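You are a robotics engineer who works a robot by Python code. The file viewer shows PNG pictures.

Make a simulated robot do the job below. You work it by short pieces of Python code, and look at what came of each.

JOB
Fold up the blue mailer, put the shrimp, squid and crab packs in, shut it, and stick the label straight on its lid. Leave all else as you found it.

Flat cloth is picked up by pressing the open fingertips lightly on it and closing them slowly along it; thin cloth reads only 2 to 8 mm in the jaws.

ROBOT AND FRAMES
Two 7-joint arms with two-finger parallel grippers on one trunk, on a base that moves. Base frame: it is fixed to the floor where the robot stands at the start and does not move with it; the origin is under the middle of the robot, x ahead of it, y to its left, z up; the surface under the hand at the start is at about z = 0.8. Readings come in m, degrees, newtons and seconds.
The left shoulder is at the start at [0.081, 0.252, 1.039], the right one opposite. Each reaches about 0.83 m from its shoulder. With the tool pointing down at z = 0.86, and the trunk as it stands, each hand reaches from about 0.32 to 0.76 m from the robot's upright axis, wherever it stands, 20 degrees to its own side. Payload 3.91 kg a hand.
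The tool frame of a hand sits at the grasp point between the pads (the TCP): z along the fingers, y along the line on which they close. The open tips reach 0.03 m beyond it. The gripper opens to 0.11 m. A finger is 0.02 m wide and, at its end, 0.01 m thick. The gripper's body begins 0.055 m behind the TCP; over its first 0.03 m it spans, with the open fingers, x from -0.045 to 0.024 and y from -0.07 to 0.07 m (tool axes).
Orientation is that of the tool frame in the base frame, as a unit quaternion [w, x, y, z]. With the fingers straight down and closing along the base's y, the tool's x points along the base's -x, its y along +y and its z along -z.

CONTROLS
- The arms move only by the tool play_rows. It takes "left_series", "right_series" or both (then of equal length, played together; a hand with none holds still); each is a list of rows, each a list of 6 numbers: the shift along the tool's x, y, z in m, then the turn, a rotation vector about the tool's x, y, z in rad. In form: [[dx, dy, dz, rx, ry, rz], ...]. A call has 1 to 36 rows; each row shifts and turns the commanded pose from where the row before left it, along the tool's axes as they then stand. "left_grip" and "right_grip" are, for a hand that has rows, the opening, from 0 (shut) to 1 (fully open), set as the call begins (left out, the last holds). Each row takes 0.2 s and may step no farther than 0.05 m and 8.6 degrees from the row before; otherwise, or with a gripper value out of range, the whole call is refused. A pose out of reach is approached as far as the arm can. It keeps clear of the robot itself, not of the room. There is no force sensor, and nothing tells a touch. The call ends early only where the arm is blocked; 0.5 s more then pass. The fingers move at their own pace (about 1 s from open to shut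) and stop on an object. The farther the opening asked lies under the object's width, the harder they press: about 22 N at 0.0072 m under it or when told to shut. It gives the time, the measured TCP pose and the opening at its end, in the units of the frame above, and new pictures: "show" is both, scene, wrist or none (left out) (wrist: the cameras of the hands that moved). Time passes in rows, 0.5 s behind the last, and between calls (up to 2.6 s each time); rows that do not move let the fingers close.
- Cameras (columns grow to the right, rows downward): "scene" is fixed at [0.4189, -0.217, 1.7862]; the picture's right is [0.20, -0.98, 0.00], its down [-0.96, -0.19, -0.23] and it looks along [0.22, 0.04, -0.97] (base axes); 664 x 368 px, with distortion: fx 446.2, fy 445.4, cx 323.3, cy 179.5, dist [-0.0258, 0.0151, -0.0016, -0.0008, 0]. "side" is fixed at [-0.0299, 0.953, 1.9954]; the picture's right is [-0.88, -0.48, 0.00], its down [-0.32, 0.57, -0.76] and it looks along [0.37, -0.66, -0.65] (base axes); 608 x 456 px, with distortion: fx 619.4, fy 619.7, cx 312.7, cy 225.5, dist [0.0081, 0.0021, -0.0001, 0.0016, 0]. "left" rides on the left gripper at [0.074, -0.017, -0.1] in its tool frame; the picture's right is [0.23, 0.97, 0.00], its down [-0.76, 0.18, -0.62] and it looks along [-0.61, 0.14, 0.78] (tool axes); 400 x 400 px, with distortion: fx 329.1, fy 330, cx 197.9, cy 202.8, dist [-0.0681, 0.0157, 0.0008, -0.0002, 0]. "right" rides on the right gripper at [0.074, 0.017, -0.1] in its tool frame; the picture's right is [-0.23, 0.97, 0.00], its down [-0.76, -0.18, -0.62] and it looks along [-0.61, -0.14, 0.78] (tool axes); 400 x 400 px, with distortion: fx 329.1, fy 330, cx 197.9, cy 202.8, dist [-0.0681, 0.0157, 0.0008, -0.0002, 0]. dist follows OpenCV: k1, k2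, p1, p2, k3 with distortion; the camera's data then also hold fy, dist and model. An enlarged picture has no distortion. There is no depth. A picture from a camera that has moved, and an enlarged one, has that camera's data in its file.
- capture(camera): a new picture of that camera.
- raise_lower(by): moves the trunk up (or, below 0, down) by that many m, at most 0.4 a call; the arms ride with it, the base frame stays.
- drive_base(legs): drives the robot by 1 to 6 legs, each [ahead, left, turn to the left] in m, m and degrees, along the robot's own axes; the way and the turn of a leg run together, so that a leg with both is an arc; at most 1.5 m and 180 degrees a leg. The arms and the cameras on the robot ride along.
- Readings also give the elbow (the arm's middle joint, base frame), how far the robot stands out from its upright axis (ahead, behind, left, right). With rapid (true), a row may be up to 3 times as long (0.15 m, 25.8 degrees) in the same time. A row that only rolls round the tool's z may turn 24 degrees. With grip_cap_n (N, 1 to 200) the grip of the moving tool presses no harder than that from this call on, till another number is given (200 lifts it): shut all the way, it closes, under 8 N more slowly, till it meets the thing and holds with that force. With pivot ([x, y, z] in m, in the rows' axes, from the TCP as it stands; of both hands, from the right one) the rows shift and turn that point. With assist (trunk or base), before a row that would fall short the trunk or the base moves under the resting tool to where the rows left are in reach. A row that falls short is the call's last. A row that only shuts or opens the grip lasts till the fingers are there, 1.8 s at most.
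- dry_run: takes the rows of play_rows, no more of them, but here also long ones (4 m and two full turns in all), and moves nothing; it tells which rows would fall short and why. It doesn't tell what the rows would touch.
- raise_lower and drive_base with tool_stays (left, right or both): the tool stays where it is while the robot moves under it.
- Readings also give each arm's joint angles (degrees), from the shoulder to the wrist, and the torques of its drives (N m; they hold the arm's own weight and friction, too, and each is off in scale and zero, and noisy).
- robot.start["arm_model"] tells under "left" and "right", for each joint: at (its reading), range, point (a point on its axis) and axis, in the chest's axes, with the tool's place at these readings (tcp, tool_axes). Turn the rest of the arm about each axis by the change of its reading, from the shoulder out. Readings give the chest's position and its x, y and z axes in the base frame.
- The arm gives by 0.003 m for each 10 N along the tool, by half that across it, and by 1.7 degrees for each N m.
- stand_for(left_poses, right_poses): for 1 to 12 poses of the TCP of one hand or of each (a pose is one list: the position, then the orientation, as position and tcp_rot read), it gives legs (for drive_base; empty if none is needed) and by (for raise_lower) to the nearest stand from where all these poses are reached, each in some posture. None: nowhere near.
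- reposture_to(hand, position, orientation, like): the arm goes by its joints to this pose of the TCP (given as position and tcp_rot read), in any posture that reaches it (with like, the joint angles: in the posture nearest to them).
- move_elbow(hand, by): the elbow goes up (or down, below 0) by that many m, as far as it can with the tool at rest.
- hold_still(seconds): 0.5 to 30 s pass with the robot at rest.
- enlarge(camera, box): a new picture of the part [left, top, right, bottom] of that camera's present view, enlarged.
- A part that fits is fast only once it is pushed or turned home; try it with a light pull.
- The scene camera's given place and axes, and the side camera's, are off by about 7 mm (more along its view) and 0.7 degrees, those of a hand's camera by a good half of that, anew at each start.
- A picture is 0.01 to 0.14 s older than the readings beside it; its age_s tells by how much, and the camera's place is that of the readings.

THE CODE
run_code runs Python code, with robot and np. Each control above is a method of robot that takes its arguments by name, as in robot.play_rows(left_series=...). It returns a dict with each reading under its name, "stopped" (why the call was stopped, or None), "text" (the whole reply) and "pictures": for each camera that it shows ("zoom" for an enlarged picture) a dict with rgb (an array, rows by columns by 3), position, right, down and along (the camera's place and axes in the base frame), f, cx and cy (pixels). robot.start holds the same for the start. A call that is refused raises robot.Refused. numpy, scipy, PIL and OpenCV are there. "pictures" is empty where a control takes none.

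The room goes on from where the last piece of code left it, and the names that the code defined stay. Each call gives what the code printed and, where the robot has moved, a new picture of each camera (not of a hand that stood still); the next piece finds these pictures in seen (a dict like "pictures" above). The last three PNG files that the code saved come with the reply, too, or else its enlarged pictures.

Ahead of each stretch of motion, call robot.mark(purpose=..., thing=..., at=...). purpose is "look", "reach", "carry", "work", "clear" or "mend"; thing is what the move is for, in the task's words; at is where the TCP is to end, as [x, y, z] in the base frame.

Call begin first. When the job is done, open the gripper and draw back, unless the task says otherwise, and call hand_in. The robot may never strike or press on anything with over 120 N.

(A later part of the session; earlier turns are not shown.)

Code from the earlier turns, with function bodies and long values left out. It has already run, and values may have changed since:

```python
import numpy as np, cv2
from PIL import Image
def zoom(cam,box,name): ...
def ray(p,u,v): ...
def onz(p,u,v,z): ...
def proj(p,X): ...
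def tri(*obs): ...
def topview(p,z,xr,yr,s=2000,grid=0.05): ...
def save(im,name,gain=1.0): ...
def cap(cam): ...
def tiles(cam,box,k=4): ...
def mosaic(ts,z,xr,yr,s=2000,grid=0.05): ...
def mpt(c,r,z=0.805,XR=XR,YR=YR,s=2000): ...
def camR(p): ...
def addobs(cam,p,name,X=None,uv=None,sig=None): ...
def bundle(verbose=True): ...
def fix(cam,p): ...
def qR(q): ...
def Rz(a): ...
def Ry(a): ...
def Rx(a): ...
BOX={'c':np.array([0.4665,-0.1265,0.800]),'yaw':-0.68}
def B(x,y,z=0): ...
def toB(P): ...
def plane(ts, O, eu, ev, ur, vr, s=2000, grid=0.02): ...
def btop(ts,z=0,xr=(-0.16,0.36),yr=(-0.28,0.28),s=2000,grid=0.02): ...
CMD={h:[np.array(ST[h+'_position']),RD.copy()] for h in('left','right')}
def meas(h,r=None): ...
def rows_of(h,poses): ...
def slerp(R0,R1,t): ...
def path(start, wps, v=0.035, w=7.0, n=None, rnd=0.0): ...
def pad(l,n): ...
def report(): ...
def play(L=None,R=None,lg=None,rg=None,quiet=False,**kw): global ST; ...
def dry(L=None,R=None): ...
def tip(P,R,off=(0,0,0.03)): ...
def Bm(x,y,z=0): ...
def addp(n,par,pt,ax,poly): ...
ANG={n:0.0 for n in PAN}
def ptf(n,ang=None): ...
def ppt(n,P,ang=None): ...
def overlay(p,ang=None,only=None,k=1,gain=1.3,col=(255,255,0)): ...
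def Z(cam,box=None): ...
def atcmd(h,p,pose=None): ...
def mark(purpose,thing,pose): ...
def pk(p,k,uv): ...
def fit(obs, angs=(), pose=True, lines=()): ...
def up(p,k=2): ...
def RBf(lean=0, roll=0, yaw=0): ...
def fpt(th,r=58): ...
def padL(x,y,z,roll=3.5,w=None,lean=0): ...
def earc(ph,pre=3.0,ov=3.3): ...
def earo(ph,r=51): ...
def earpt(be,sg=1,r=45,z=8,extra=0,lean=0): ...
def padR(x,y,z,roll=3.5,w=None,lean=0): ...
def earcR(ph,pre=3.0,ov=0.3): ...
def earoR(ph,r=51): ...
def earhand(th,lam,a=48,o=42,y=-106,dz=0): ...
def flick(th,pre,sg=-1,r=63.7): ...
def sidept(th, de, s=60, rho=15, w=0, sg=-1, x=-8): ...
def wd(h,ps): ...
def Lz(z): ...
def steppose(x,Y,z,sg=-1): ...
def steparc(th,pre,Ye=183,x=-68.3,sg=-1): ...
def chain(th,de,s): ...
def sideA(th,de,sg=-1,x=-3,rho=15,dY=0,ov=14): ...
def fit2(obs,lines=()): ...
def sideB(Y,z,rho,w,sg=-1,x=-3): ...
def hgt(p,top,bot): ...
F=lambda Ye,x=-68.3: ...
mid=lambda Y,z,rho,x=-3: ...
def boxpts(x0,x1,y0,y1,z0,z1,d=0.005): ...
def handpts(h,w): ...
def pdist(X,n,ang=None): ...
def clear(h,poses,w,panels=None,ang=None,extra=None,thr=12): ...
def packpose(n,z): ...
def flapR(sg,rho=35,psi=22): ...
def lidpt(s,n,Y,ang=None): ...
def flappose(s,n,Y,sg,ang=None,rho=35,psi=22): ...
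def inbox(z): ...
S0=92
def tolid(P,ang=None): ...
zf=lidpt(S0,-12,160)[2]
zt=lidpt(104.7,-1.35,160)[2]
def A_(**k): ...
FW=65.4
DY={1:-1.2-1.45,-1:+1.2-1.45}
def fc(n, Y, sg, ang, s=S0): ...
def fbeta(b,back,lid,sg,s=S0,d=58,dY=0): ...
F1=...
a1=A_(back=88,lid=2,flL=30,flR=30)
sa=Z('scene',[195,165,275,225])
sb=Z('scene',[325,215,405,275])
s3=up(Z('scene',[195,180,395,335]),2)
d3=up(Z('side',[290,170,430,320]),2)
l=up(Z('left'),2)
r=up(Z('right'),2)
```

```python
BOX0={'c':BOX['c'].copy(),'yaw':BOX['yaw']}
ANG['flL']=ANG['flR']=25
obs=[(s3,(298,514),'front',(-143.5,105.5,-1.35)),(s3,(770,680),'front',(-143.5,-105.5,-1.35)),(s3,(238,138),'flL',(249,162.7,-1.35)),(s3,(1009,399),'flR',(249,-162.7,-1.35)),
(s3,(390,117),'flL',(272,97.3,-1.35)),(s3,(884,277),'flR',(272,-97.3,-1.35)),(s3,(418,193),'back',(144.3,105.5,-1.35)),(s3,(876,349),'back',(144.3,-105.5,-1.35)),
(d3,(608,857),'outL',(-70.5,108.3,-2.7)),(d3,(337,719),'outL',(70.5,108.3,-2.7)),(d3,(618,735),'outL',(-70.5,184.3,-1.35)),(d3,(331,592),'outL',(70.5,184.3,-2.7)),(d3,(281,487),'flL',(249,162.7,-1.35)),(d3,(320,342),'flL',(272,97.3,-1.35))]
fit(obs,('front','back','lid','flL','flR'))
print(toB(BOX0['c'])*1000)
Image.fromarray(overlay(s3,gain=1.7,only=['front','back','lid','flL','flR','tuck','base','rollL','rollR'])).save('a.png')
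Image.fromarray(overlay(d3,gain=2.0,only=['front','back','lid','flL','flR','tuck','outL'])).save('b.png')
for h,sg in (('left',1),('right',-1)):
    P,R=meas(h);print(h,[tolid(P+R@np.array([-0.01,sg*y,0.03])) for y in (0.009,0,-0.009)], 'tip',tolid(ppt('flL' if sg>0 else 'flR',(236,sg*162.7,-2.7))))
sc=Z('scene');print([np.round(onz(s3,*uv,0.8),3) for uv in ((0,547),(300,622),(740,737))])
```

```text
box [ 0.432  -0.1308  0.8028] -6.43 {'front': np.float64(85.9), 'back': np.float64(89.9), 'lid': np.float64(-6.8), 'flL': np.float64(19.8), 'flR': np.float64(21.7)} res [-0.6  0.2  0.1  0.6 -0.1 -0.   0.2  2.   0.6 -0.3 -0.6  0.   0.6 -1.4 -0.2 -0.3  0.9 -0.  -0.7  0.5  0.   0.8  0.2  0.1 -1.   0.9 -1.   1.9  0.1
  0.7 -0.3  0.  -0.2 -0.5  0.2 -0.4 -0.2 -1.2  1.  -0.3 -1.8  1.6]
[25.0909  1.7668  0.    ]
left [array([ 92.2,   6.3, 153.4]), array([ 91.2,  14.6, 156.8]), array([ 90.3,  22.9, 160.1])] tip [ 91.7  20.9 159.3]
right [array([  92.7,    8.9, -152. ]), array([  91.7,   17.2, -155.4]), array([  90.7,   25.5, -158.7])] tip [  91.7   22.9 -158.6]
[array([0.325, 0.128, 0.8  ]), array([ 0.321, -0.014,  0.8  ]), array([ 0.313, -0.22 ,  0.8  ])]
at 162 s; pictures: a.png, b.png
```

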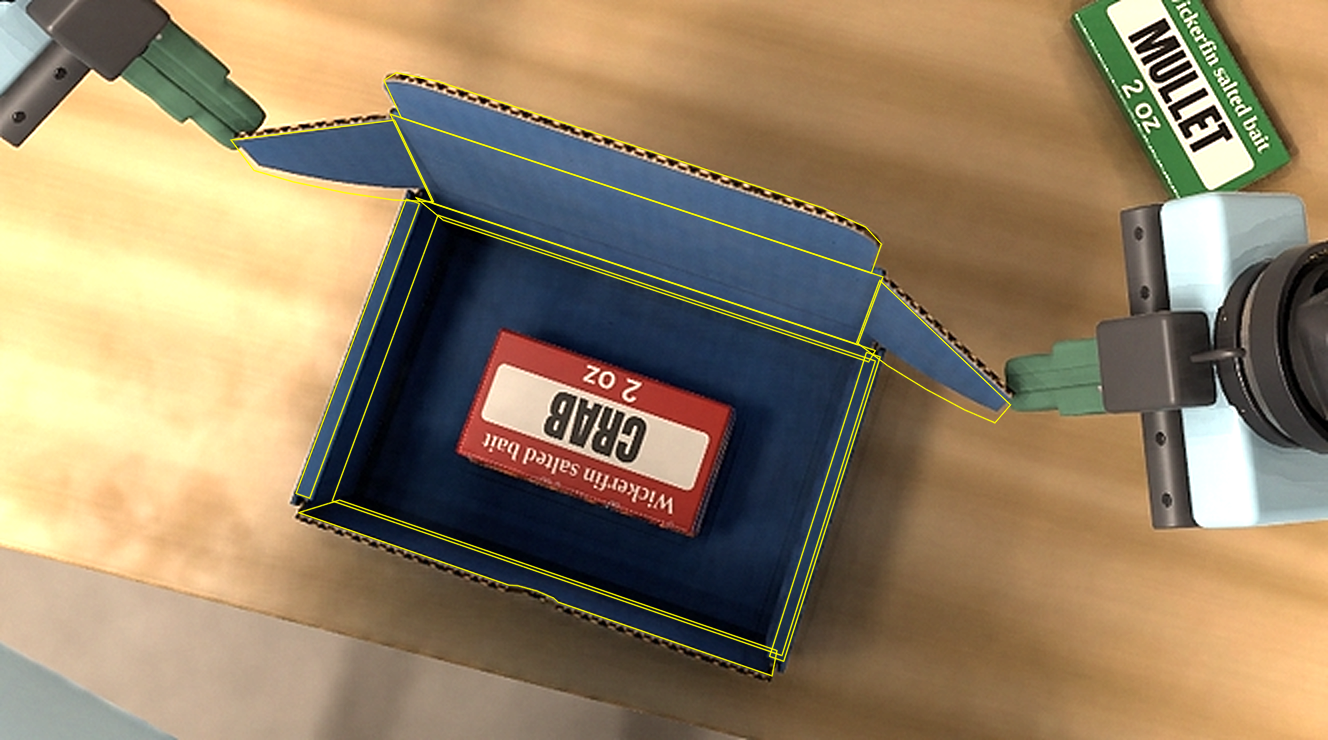

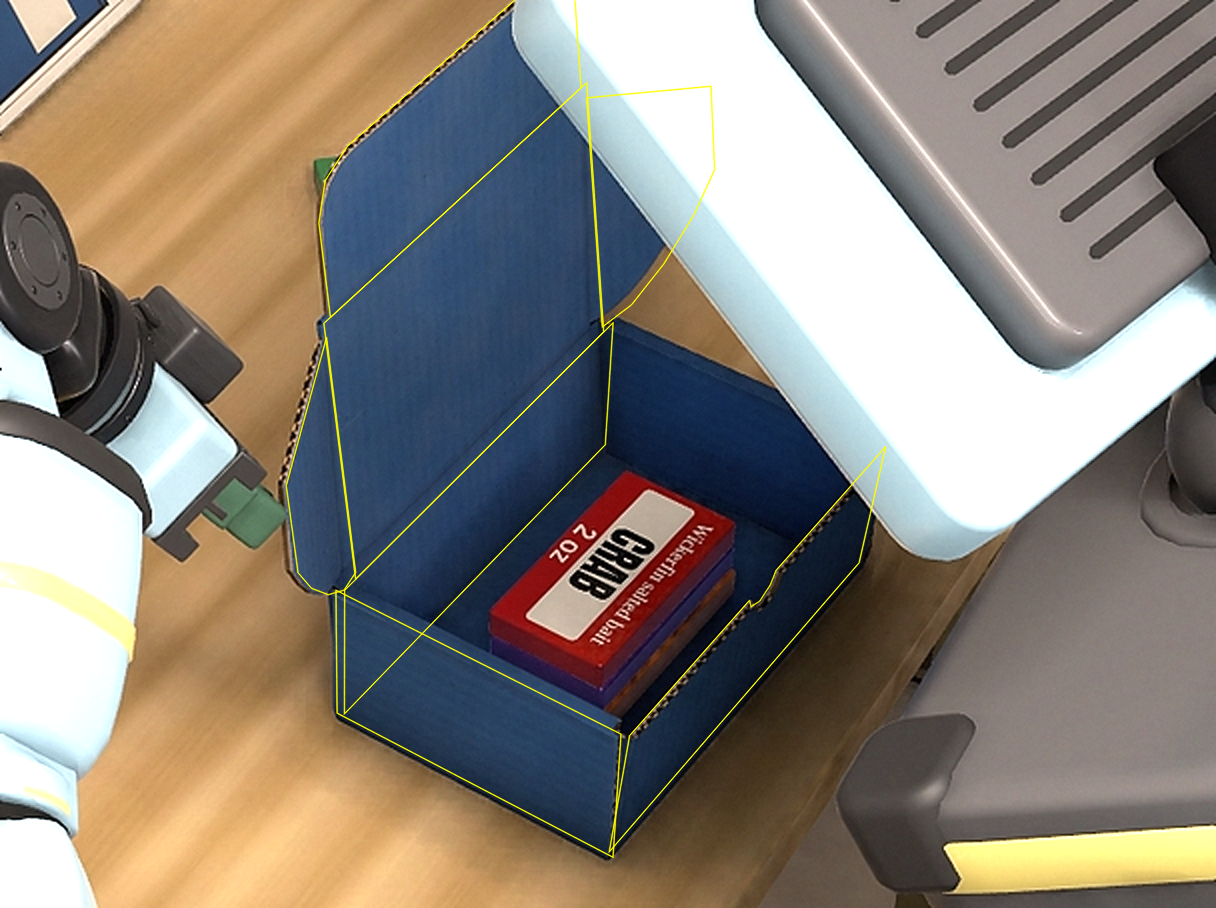

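```python
ANG['back']=85.0;ANG['lid']=-1
obs2=[o for o in obs if o[2]!='back']
fit(obs2,('front','lid','flL','flR'))
Image.fromarray(overlay(s3,gain=1.7,only=['front','back','lid','flL','flR','tuck','base','rollL','rollR'])).save('a.png')
OFF={}
for h,sg in (('left',1),('right',-1)):
    fl='flL' if sg>0 else 'flR'
    P,R=meas(h);m=P+R@np.array([-0.01,-sg*0.006,0.03]);P,R=CMD[h];c=P+R@np.array([-0.01,-sg*0.006,0.03])
    t=ppt(fl,(236,sg*162.7,-2.7));print(h,'meas',tolid(m),'cmd',tolid(c),'tip',tolid(t));OFF[sg]=tolid(c)-tolid(t)
def ftip(b,psi,sg,k=1.0,dn=0,ds=0):
    t=np.radians(b);o=OFF[sg]
    n,Y=FW*np.sin(t)-1.35*np.cos(t),97.3+FW*np.cos(t)+1.35*np.sin(t)
    return tip(lidpt(91.7+o[0]+ds,n+o[1]+dn,sg*Y+o[2]*k),flapR(sg,35,psi),(-0.010,-sg*0.006,0.03))
F2={sg:[ftip(25,15,sg,1,0,-0.3),ftip(32,7,sg,1,-0.5,-0.6),ftip(42,0,sg,1,-1,-0.8),ftip(53,-3,sg,0.95,-1,-1),ftip(65,-3,sg,0.9,-1,-1),ftip(77,-2,sg,0.85,-1,-1),ftip(88,0,sg,0.8,-1,-1),ftip(95,2,sg,0.8,-1,-1)] for sg in (1,-1)}
angs=[A_(flL=b,flR=b) for b in (25,32,42,53,65,77,88,95)]
clear('left',F2[1],0,ang=angs,thr=10);clear('right',F2[-1],0,ang=angs,thr=10);print(wd('left',F2[1]),wd('right',F2[-1]))
```

```text
box [ 0.4322 -0.1307  0.8028] -6.34 {'front': np.float64(85.7), 'lid': np.float64(1.1), 'flL': np.float64(20.4), 'flR': np.float64(22.5)} res [-0.8  0.1  0.1  0.8 -0.2 -0.1  0.3  1.7  0.5 -0.1 -0.1  0.   0.5 -1.2 -0.2 -0.1  1.1 -0.  -1.   0.8 -1.   2.   0.2  0.7 -0.3 -0.  -0.1 -0.4  0.3
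 -0.5 -0.4 -0.9  0.6 -0.4 -1.9  1.7]
left meas [ 91.4  21.7 158.9] cmd [ 91.   21.8 154.8] tip [ 91.7  21.6 159.1]
right meas [  92.    24.8 -157.7] cmd [  90.9   23.1 -154. ] tip [  91.7   23.8 -158.2]
0 [63.0, 159.0, 160.0] ['f+/flL 3', 'f-/flL -1']
1 [56.0, 157.0, 160.0] ['f+/flL 3', 'f-/flL -1']
2 [46.0, 151.0, 161.0] ['f+/flL 2', 'f-/flL -1']
3 [37.0, 142.0, 161.0] ['f+/flL 1', 'f-/flL -1']
4 [30.0, 131.0, 162.0] ['f+/flL -0', 'f-/flL -1']
5 [25.0, 118.0, 162.0] ['f+/flL -1', 'f-/flL -1']
6 [23.0, 106.0, 162.0] ['f+/flL -1', 'f-/flL -1']
7 [24.0, 97.0, 162.0] ['f+/flL -1', 'f-/flL -1']
0 [64.0, -159.0, 160.0] ['f+/flR -1', 'f-/flR 3']
1 [57.0, -157.0, 160.0] ['f+/flR -1', 'f-/flR 3']
2 [47.0, -151.0, 161.0] ['f+/flR -1', 'f-/flR 3']
3 [38.0, -142.0, 161.0] ['f+/flR -1', 'f-/flR 2']
4 [31.0, -131.0, 162.0] ['f+/flR -1', 'f-/flR 0']
5 [26.0, -118.0, 162.0] ['f+/flR -1', 'f-/flR -1']
6 [24.0, -106.0, 162.0] ['f+/flR -1', 'f-/flR -1']
7 [25.0, -98.0, 162.0] ['f+/flR -1', 'f-/flR -1']
[0.502 0.478 0.454 0.441 0.436 0.436 0.442 0.449] [0.461 0.438 0.414 0.397 0.387 0.382 0.382 0.385]
at 162 s; pictures: a.png
```

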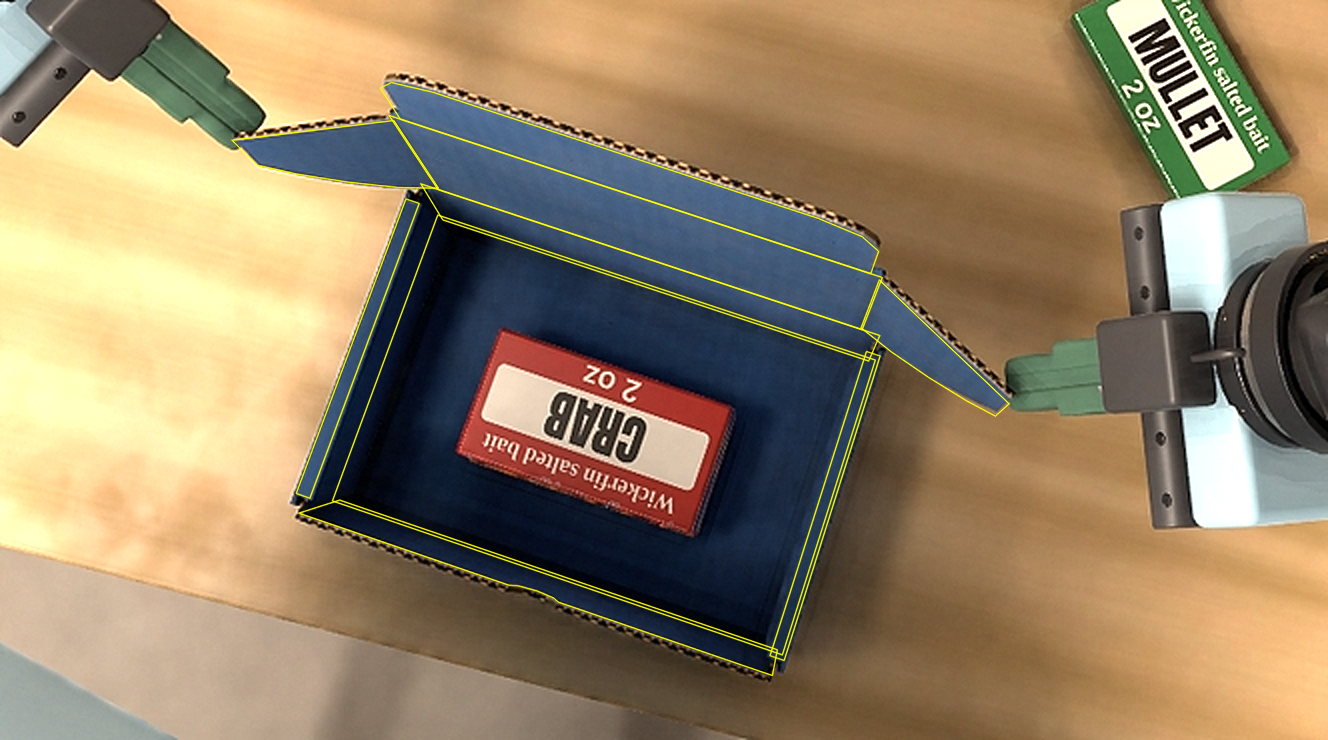

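```python
mark('work','side flaps of the lid',F2[1][-1])
play(L=F2[1],R=F2[-1])
ANG['flL']=ANG['flR']=95
s3=up(Z('scene',[195,180,395,335]),2);Image.fromarray(overlay(s3,gain=1.7,only=['front','back','lid','flL','flR','tuck','base','rollL','rollR'])).save('a.png')
d3=up(Z('side',[290,170,430,320]),2);Image.fromarray(overlay(d3,gain=2.0,only=['front','lid','flL','flR','tuck','outL'])).save('b.png')
l=up(Z('left'),2);r=up(Z('right'),2);save(np.hstack([l['rgb'],r['rgb']]),'c.png',1.5)
```

```text
t 163.7
left p [ 0.4691 -0.0198  0.9891] meas-cmd mm [ 0.  -0.3 -0.5] deg [-0.1  0.1  0.2] w 0.0001 
   q [120.9, 24.4, -68.4, 102.5, 103.8, -77.5, -19.1] tq [16.85, 1.14, 6.84, -0.08, 0.03, 1.15, 0.07] elb [0.3965, 0.3655, 1.0357]
right p [ 0.4449 -0.246   0.9887] meas-cmd mm [ 0.3  1.6 -0.7] deg [-0.2  0.1  0.1] w 0.0002 
   q [136.1, 70.8, -85.3, 117.1, 122.8, -75.1, -38.5] tq [14.3, -3.23, 8.1, -1.01, 0.5, 0.94, -0.06] elb [0.2166, -0.5567, 1.0699]
at 164 s; pictures: scene, right, left, side, a.png, b.png, c.png
```

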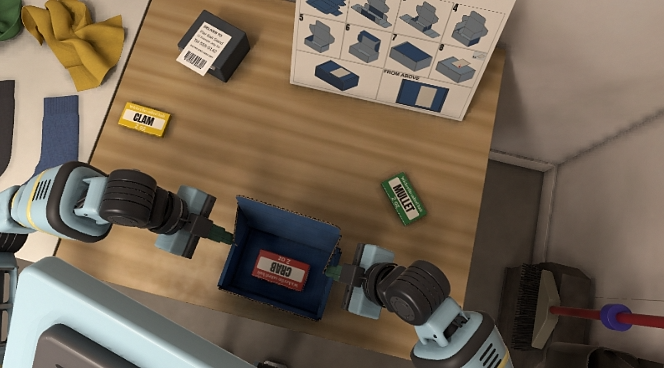

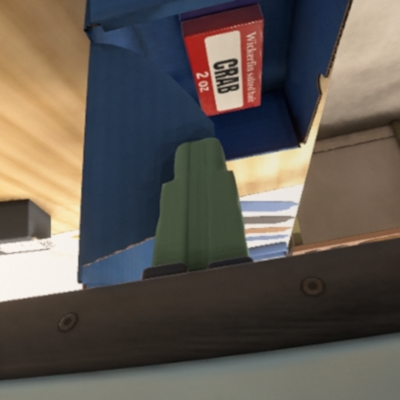

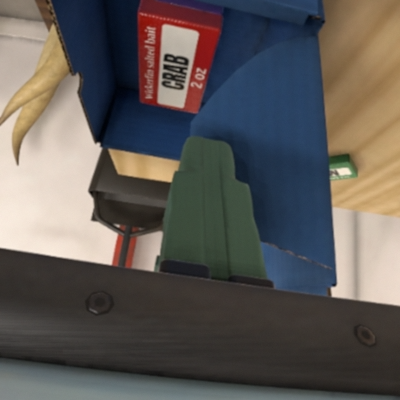

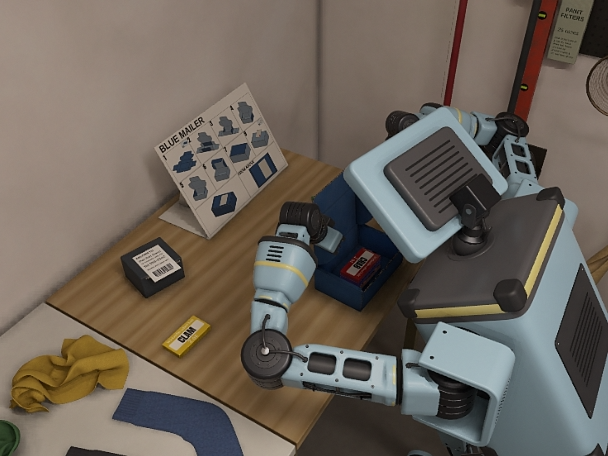

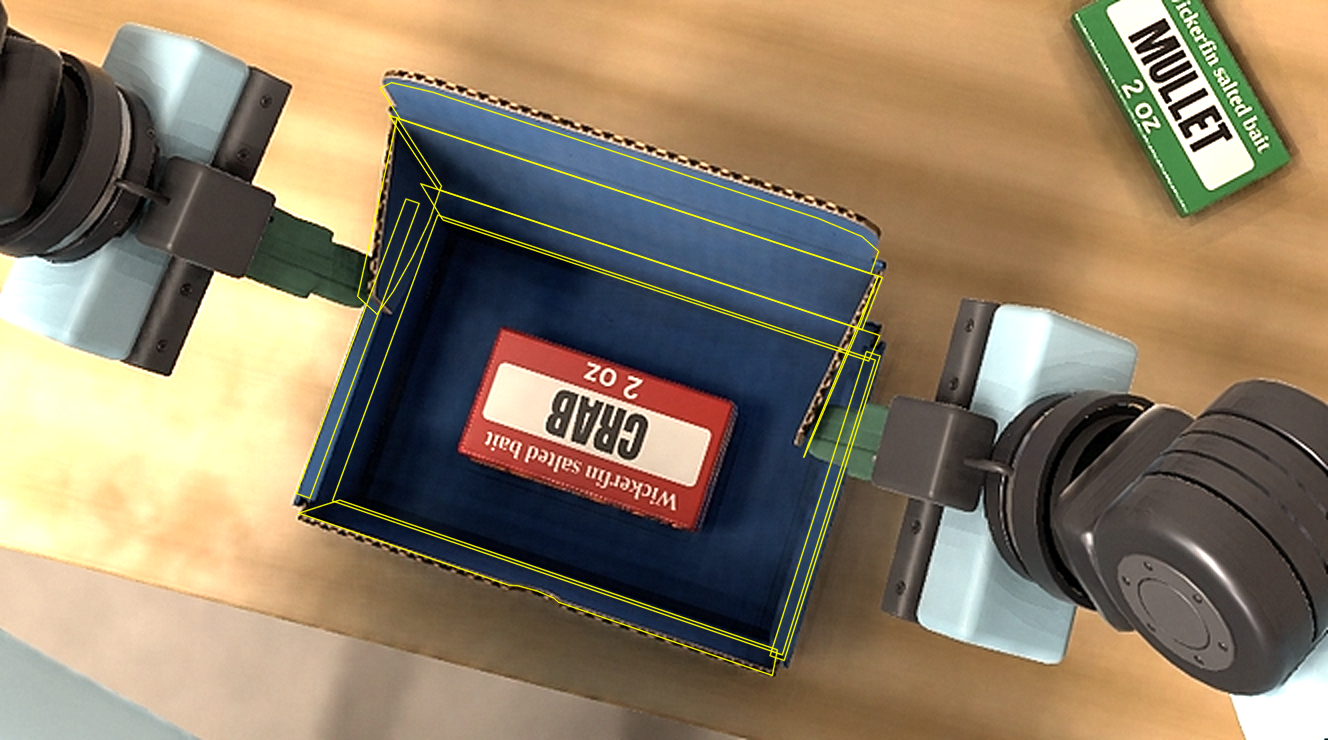

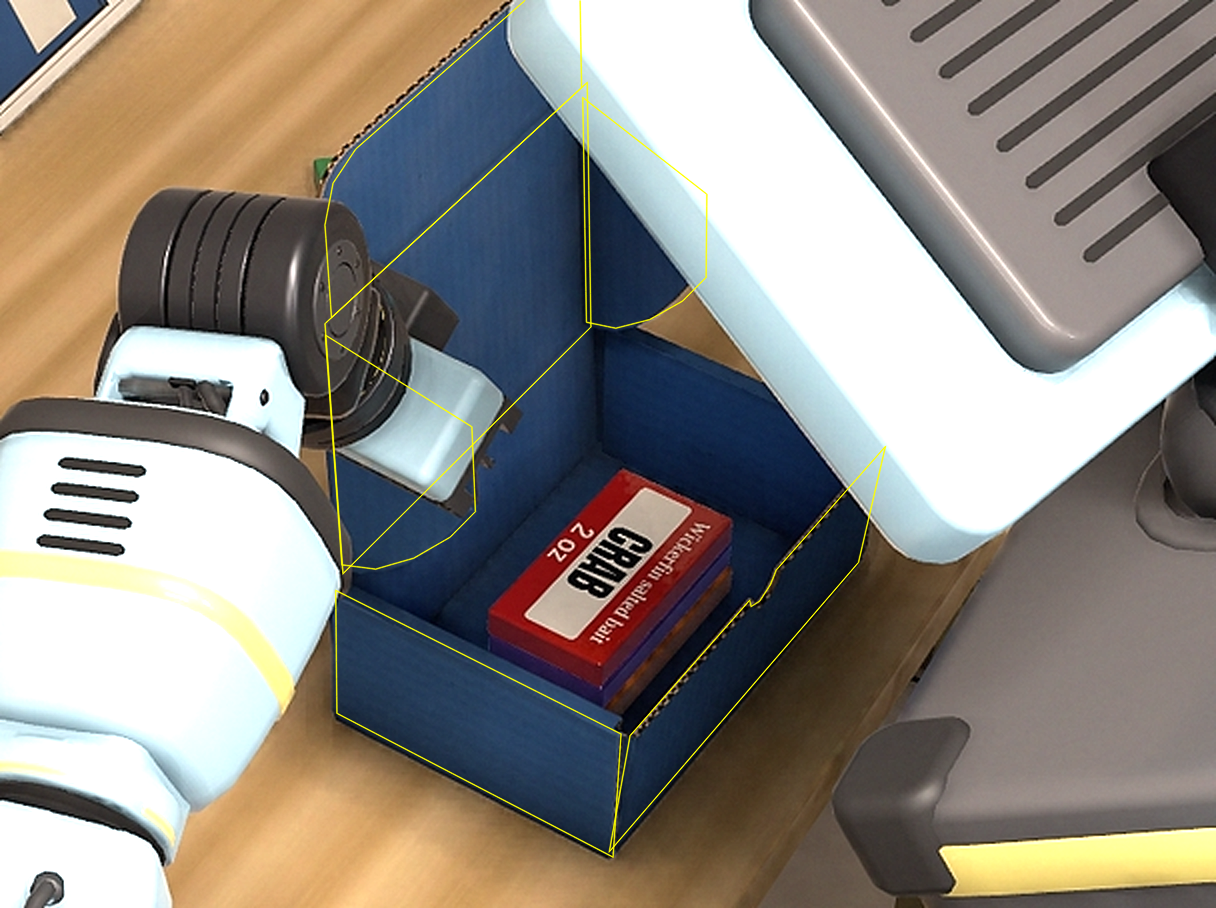

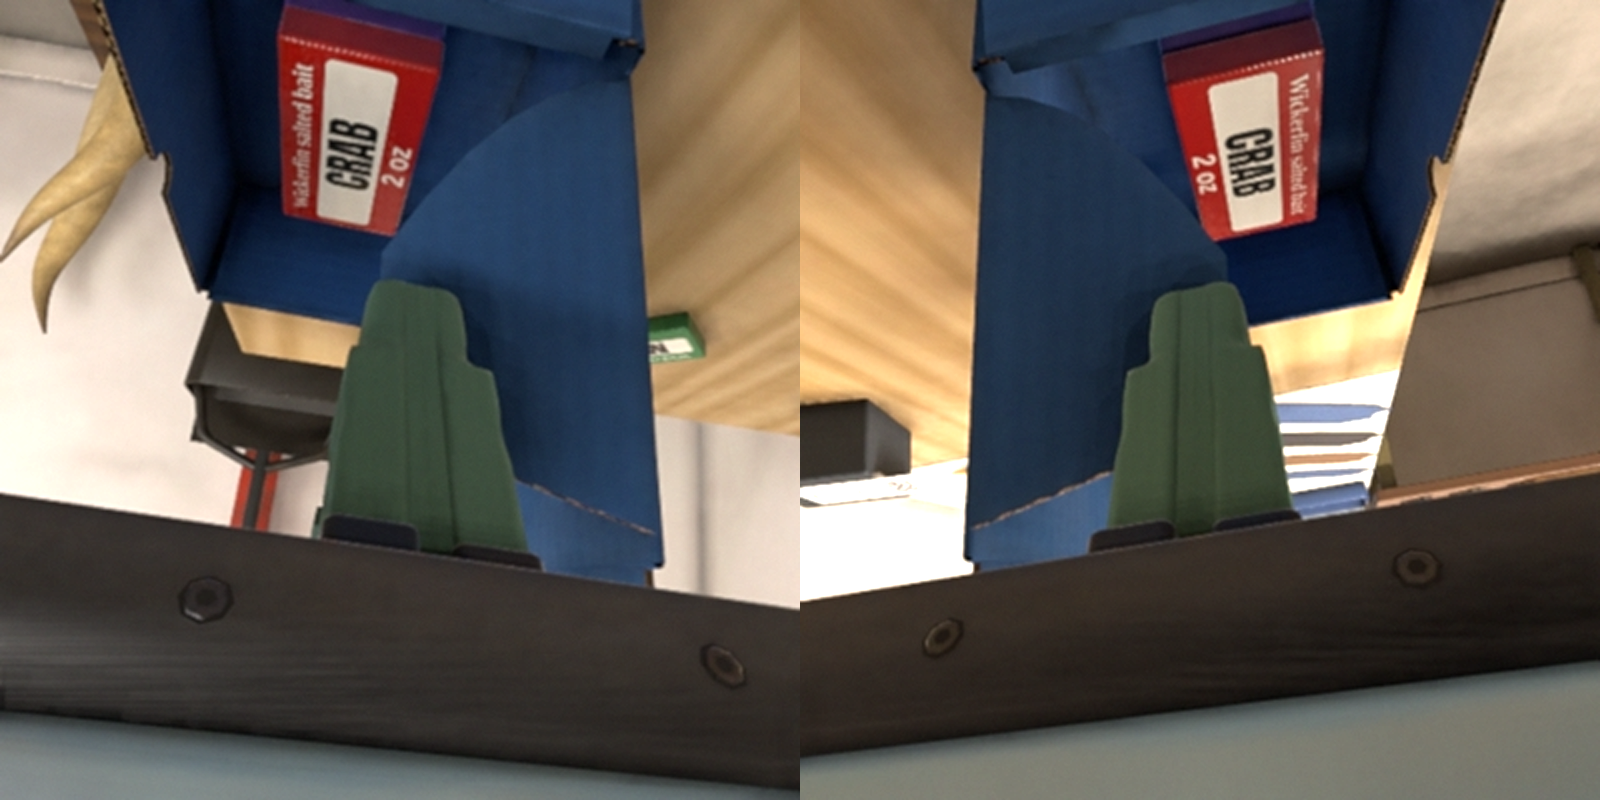

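```python
obs=[(s3,(300,513),'front',(-143.5,105.5,-1.35)),(s3,(772,674),'front',(-143.5,-105.5,-1.35)),(s3,(370,298),'flL',(249,162.7,-1.35)),(s3,(797,445),'flR',(249,-162.7,-1.35)),
(s3,(393,119),'flL',(272,97.3,-1.35)),(s3,(880,276),'flR',(272,-97.3,-1.35)),(d3,(608,856),'outL',(-70.5,108.3,-2.7)),(d3,(337,717),'outL',(70.5,108.3,-2.7)),(d3,(618,734),'outL',(-70.5,184.3,-1.35))]
fit(obs,('front','lid','flL','flR'))
CC={}
for h,sg in (('left',1),('right',-1)):
    P,R=CMD[h];CC[sg]=tolid(P+R@np.array([-0.01,sg*0.0075,0.029]));print(h,CC[sg],tolid(meas(h)[0]+meas(h)[1]@np.array([-0.01,sg*0.0075,0.029])))
def lidang(back,phi,**k): return A_(back=back,lid=180-phi-back,**k)
def flow(back,phi,sg,ds=0,dY=0):
    s,n,Y=CC[sg];return tip(lidpt(s+ds,n+ds*0.55,Y+sg*dY,lidang(back,phi)),flapR(sg,35,2),(-0.01,sg*0.0075,0.029))
seq=[(86,92,-0.5,0),(88,86.5,-1.2,0),(90,79,-2,0),(90.5,70.5,-2.5,0),(91,62,-2.5,0.5),(91,53.5,-2.5,1),(91,46,-2.5,1.5),(91,41,-2.5,2)]
F3={sg:[flow(b,p,sg,ds,dY) for b,p,ds,dY in seq] for sg in (1,-1)}
angs=[lidang(b,p) for b,p,_,_ in seq]
clear('left',F3[1],0,ang=angs,thr=10);clear('right',F3[-1],0,ang=angs,thr=10);print(wd('left',F3[1]),wd('right',F3[-1]));dry(L=F3[1],R=F3[-1])
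```

```text
box [ 0.4323 -0.1311  0.8028] -6.28 {'front': np.float64(86.8), 'lid': np.float64(1.5), 'flL': np.float64(100.2), 'flR': np.float64(99.6)} res [ 0.1  0.3  0.1 -0.1 -0.5  0.  -0.2 -0.  -0.   1.3 -0.4  0.  -0.1 -0.  -0.  -1.  -0.7 -0.1 -1.1  0.8 -1.   1.6  0.6  0.3 -0.5 -0.  -0.2]
left [92.2 50.4 90. ] [91.7 50.2 89.6]
right [ 92.   49.7 -89.3] [ 91.3  49.6 -87.8]
0 [20.0, 98.0, 161.0] ['f+/flL -1', 'f-/flL 1']
1 [9.0, 98.0, 155.0] ['f+/flL -1', 'f-/flL 1']
2 [-4.0, 98.0, 147.0] ['f+/flL -1', 'f-/flL 1']
3 [-15.0, 98.0, 136.0] ['f+/flL -1', 'f-/flL 1']
4 [-25.0, 98.0, 124.0] ['f+/flL -0', 'f-/flL 2']
5 [-32.0, 99.0, 110.0] ['f+/flL 0', 'f-/flL 2']
6 [-37.0, 99.0, 98.0] ['f+/flL 1', 'f-/flL 2']
7 [-39.0, 100.0, 89.0] ['f+/flL 1', 'f+/outL 8', 'f+/rollL 7', 'f+/inL 9', 'f-/flL 3', 'f-/outL 8', 'f-/rollL 7', 'f-/inL 9']
0 [21.0, -97.0, 160.0] ['f+/flR -0', 'f-/flR -1']
1 [10.0, -97.0, 155.0] ['f+/flR -0', 'f-/flR -1']
2 [-3.0, -97.0, 147.0] ['f+/flR -0', 'f-/flR -1']
3 [-14.0, -97.0, 136.0] ['f+/flR -0', 'f-/flR -1']
4 [-24.0, -98.0, 124.0] ['f+/flR 0', 'f-/flR -1']
5 [-32.0, -98.0, 111.0] ['f+/flR 1', 'f-/flR -1']
6 [-36.0, -99.0, 98.0] ['f+/flR 1', 'f-/flR -1']
7 [-39.0, -99.0, 90.0] ['f+/flR 1', 'f+/outR 8', 'f+/rollR 8', 'f+/inR 9', 'f-/flR -0', 'f-/outR 8', 'f-/rollR 8', 'f-/inR 9']
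[0.445 0.433 0.419 0.406 0.395 0.386 0.379 0.376] [0.382 0.37  0.355 0.342 0.33  0.32  0.314 0.311]
every row is in reach
at 164 s; pictures: scene, side
```

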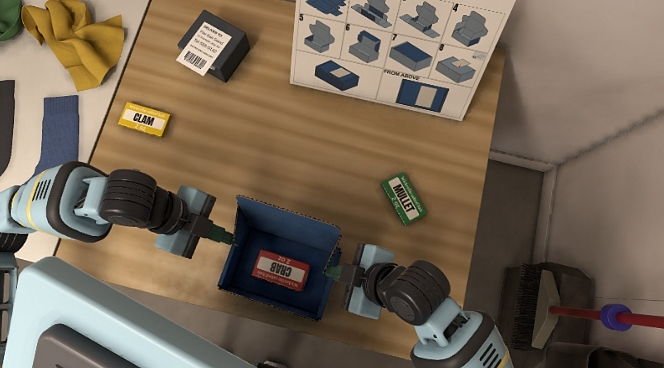

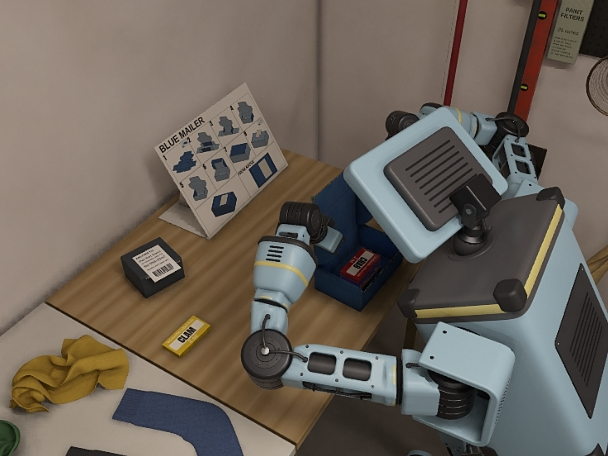

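```python
mark('work','lid of the blue mailer',F3[1][-1])
play(L=F3[1][:3],R=F3[-1][:3])
a=angs[2]
s3=up(Z('scene',[195,180,395,335]),2);Image.fromarray(overlay(s3,a,gain=1.7,only=['front','back','lid','flL','flR','tuck','base','rollL','rollR'])).save('a.png')
d3=up(Z('side',[290,170,430,320]),2);Image.fromarray(overlay(d3,a,gain=2.0,only=['front','lid','flL','flR','tuck','outL'])).save('b.png')
l=up(Z('left'),2);r=up(Z('right'),2);save(np.hstack([l['rgb'],r['rgb']]),'c.png',1.5)
```

```text
t 164.7
left p [ 0.4421 -0.0141  0.9736] meas-cmd mm [ 0.3  2.3 -0.4] deg [-0.   0.   0.5] w 0.0001 
   q [119.5, 26.9, -69.8, 109.8, 102.0, -74.5, -15.0] tq [15.58, 0.11, 5.7, 0.24, 0.06, 0.92, 0.09] elb [0.3899, 0.3793, 1.0292]
right p [ 0.4172 -0.2456  0.9747] meas-cmd mm [-0.2 -1.   0.8] deg [-0.2 -0.1 -0. ] w 0.0002 
   q [134.6, 74.8, -85.4, 123.7, 121.4, -72.5, -36.7] tq [12.14, -3.04, 7.13, -1.21, 0.45, 0.48, -0.1] elb [0.1925, -0.5675, 1.0665]
at 165 s; pictures: scene, right, left, side, a.png, b.png, c.png
```

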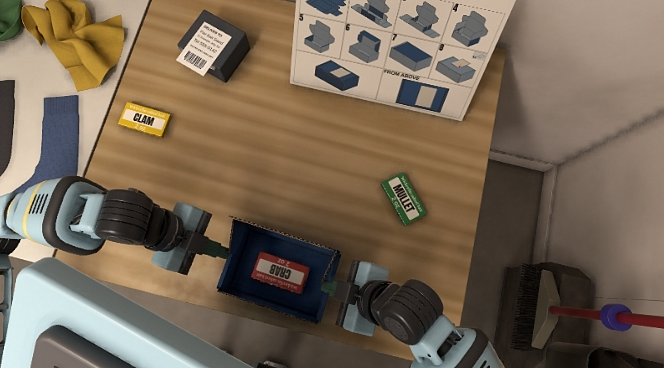

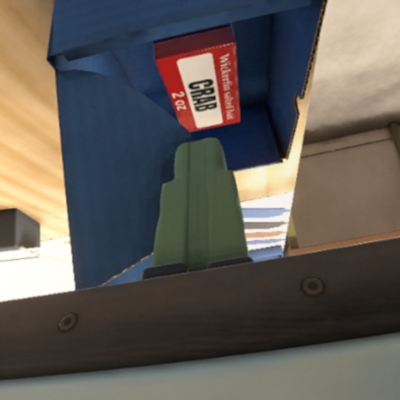

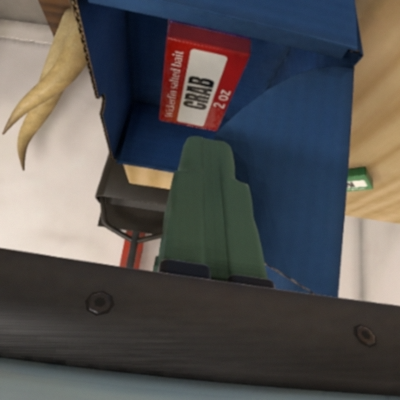

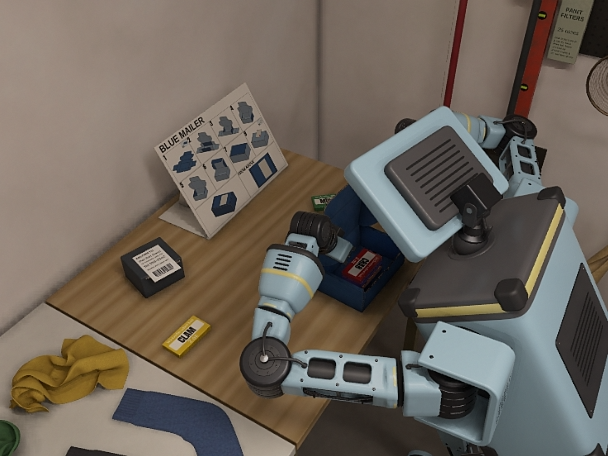

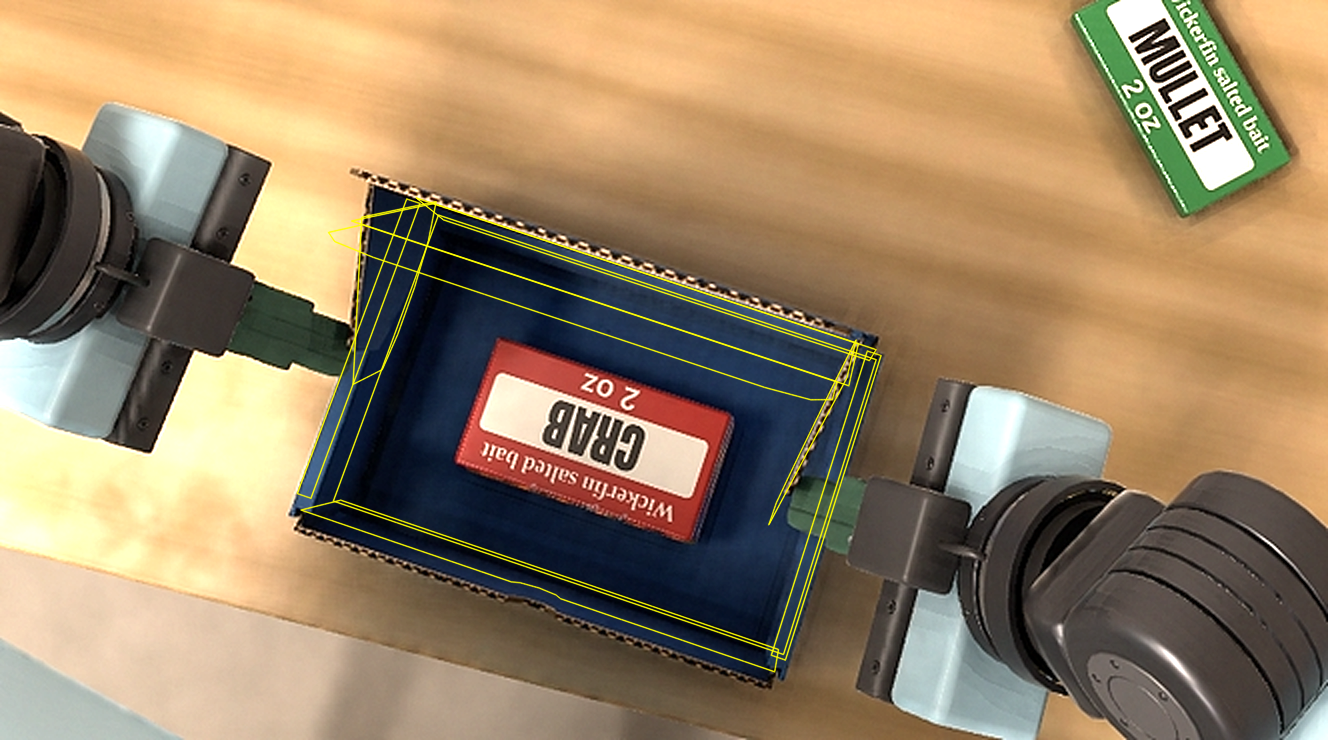

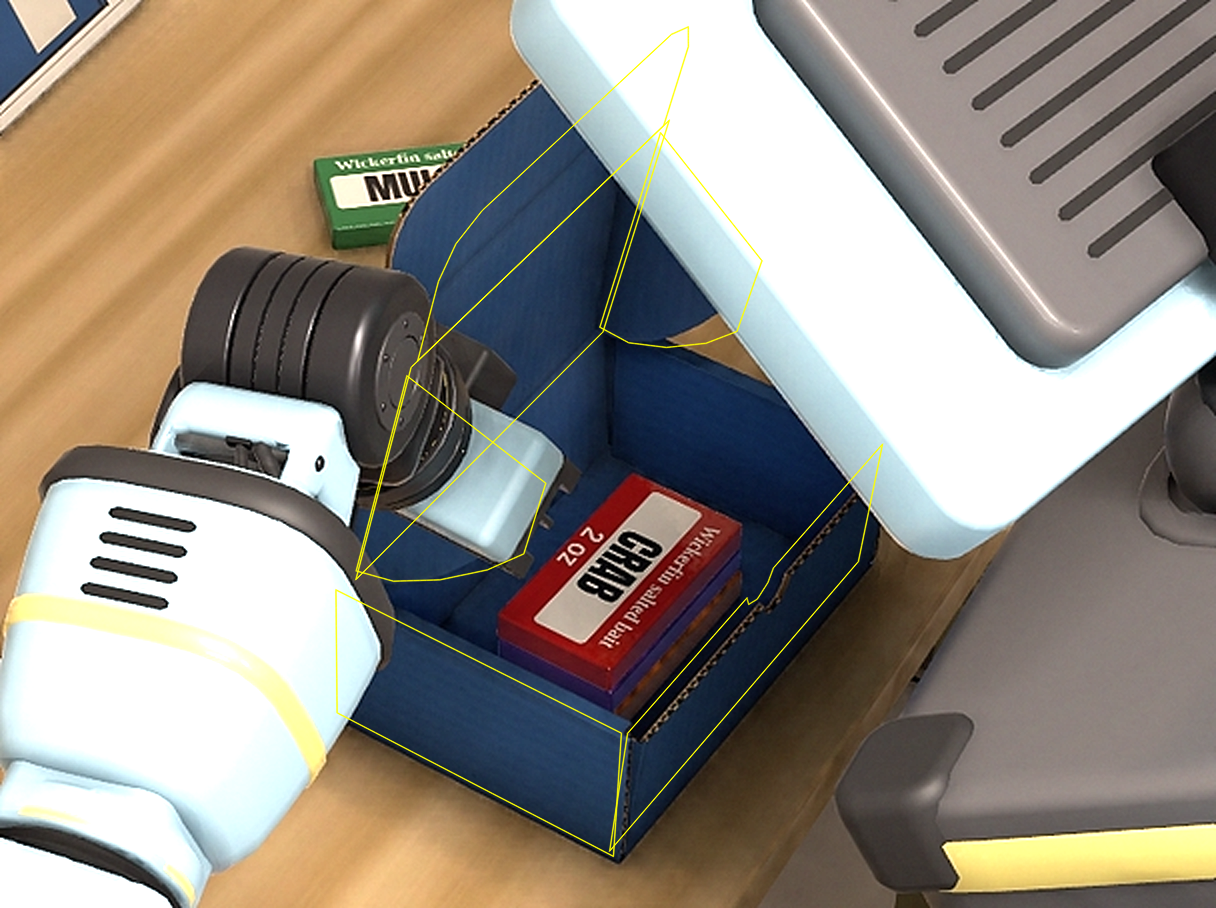

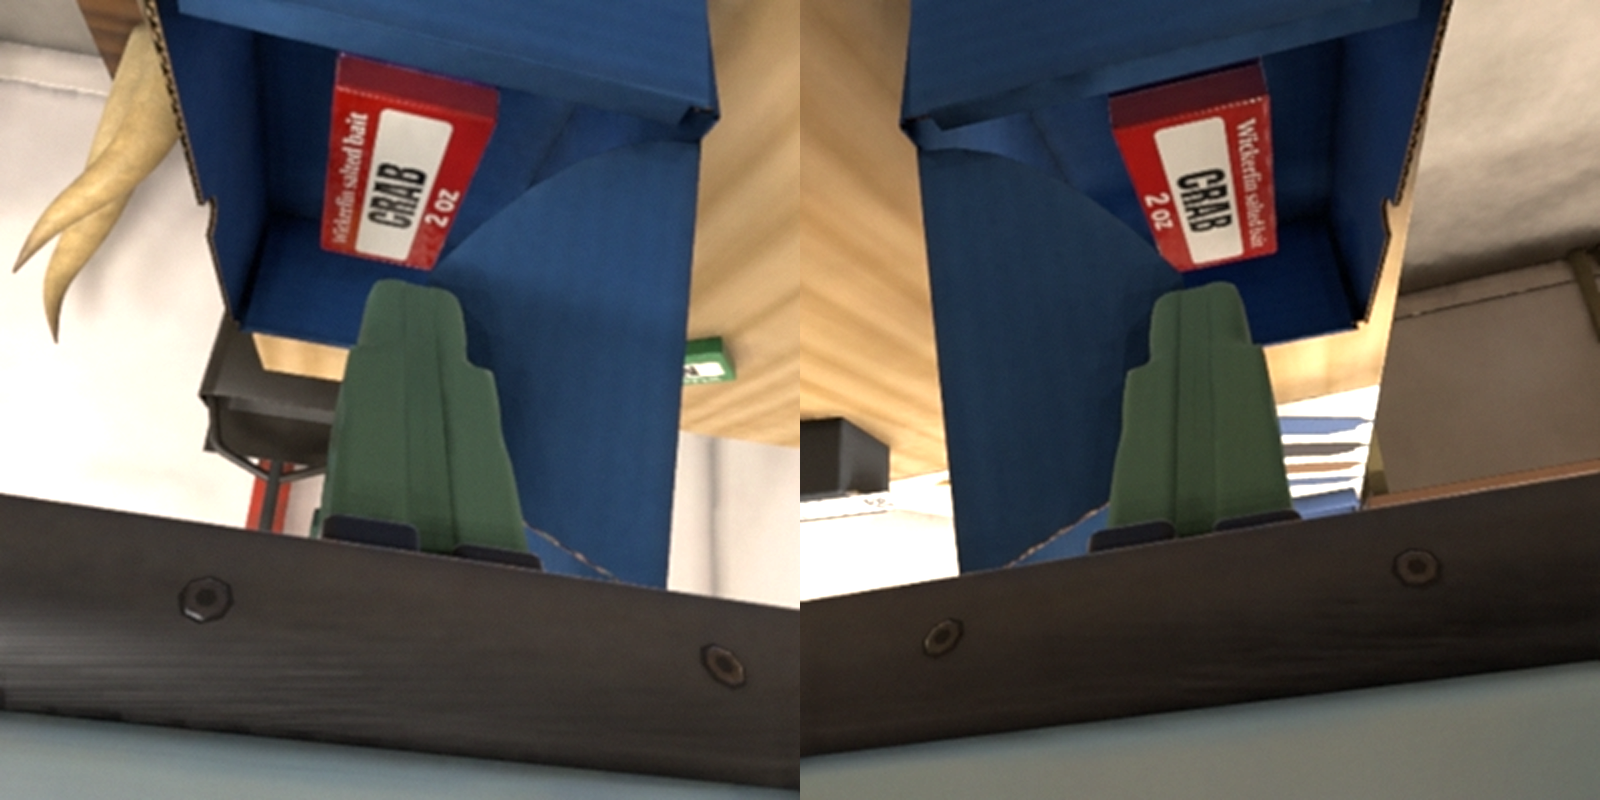

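```python
Image.fromarray(np.clip(s3['rgb']*2.0,0,255).astype(np.uint8)).save('a.png')
sa=Z('scene',[205,205,265,275]);sb=Z('scene',[305,240,365,310])
save(np.hstack([sa['rgb'],sb['rgb']]),'b.png',2.5)
lz=up(Z('left',[170,10,390,230]),2);rz=up(Z('right',[20,10,240,230]),2);save(np.hstack([lz['rgb'],rz['rgb']]),'c.png',2.2)
```

```text
at 165 s; pictures: a.png, b.png, c.png
```

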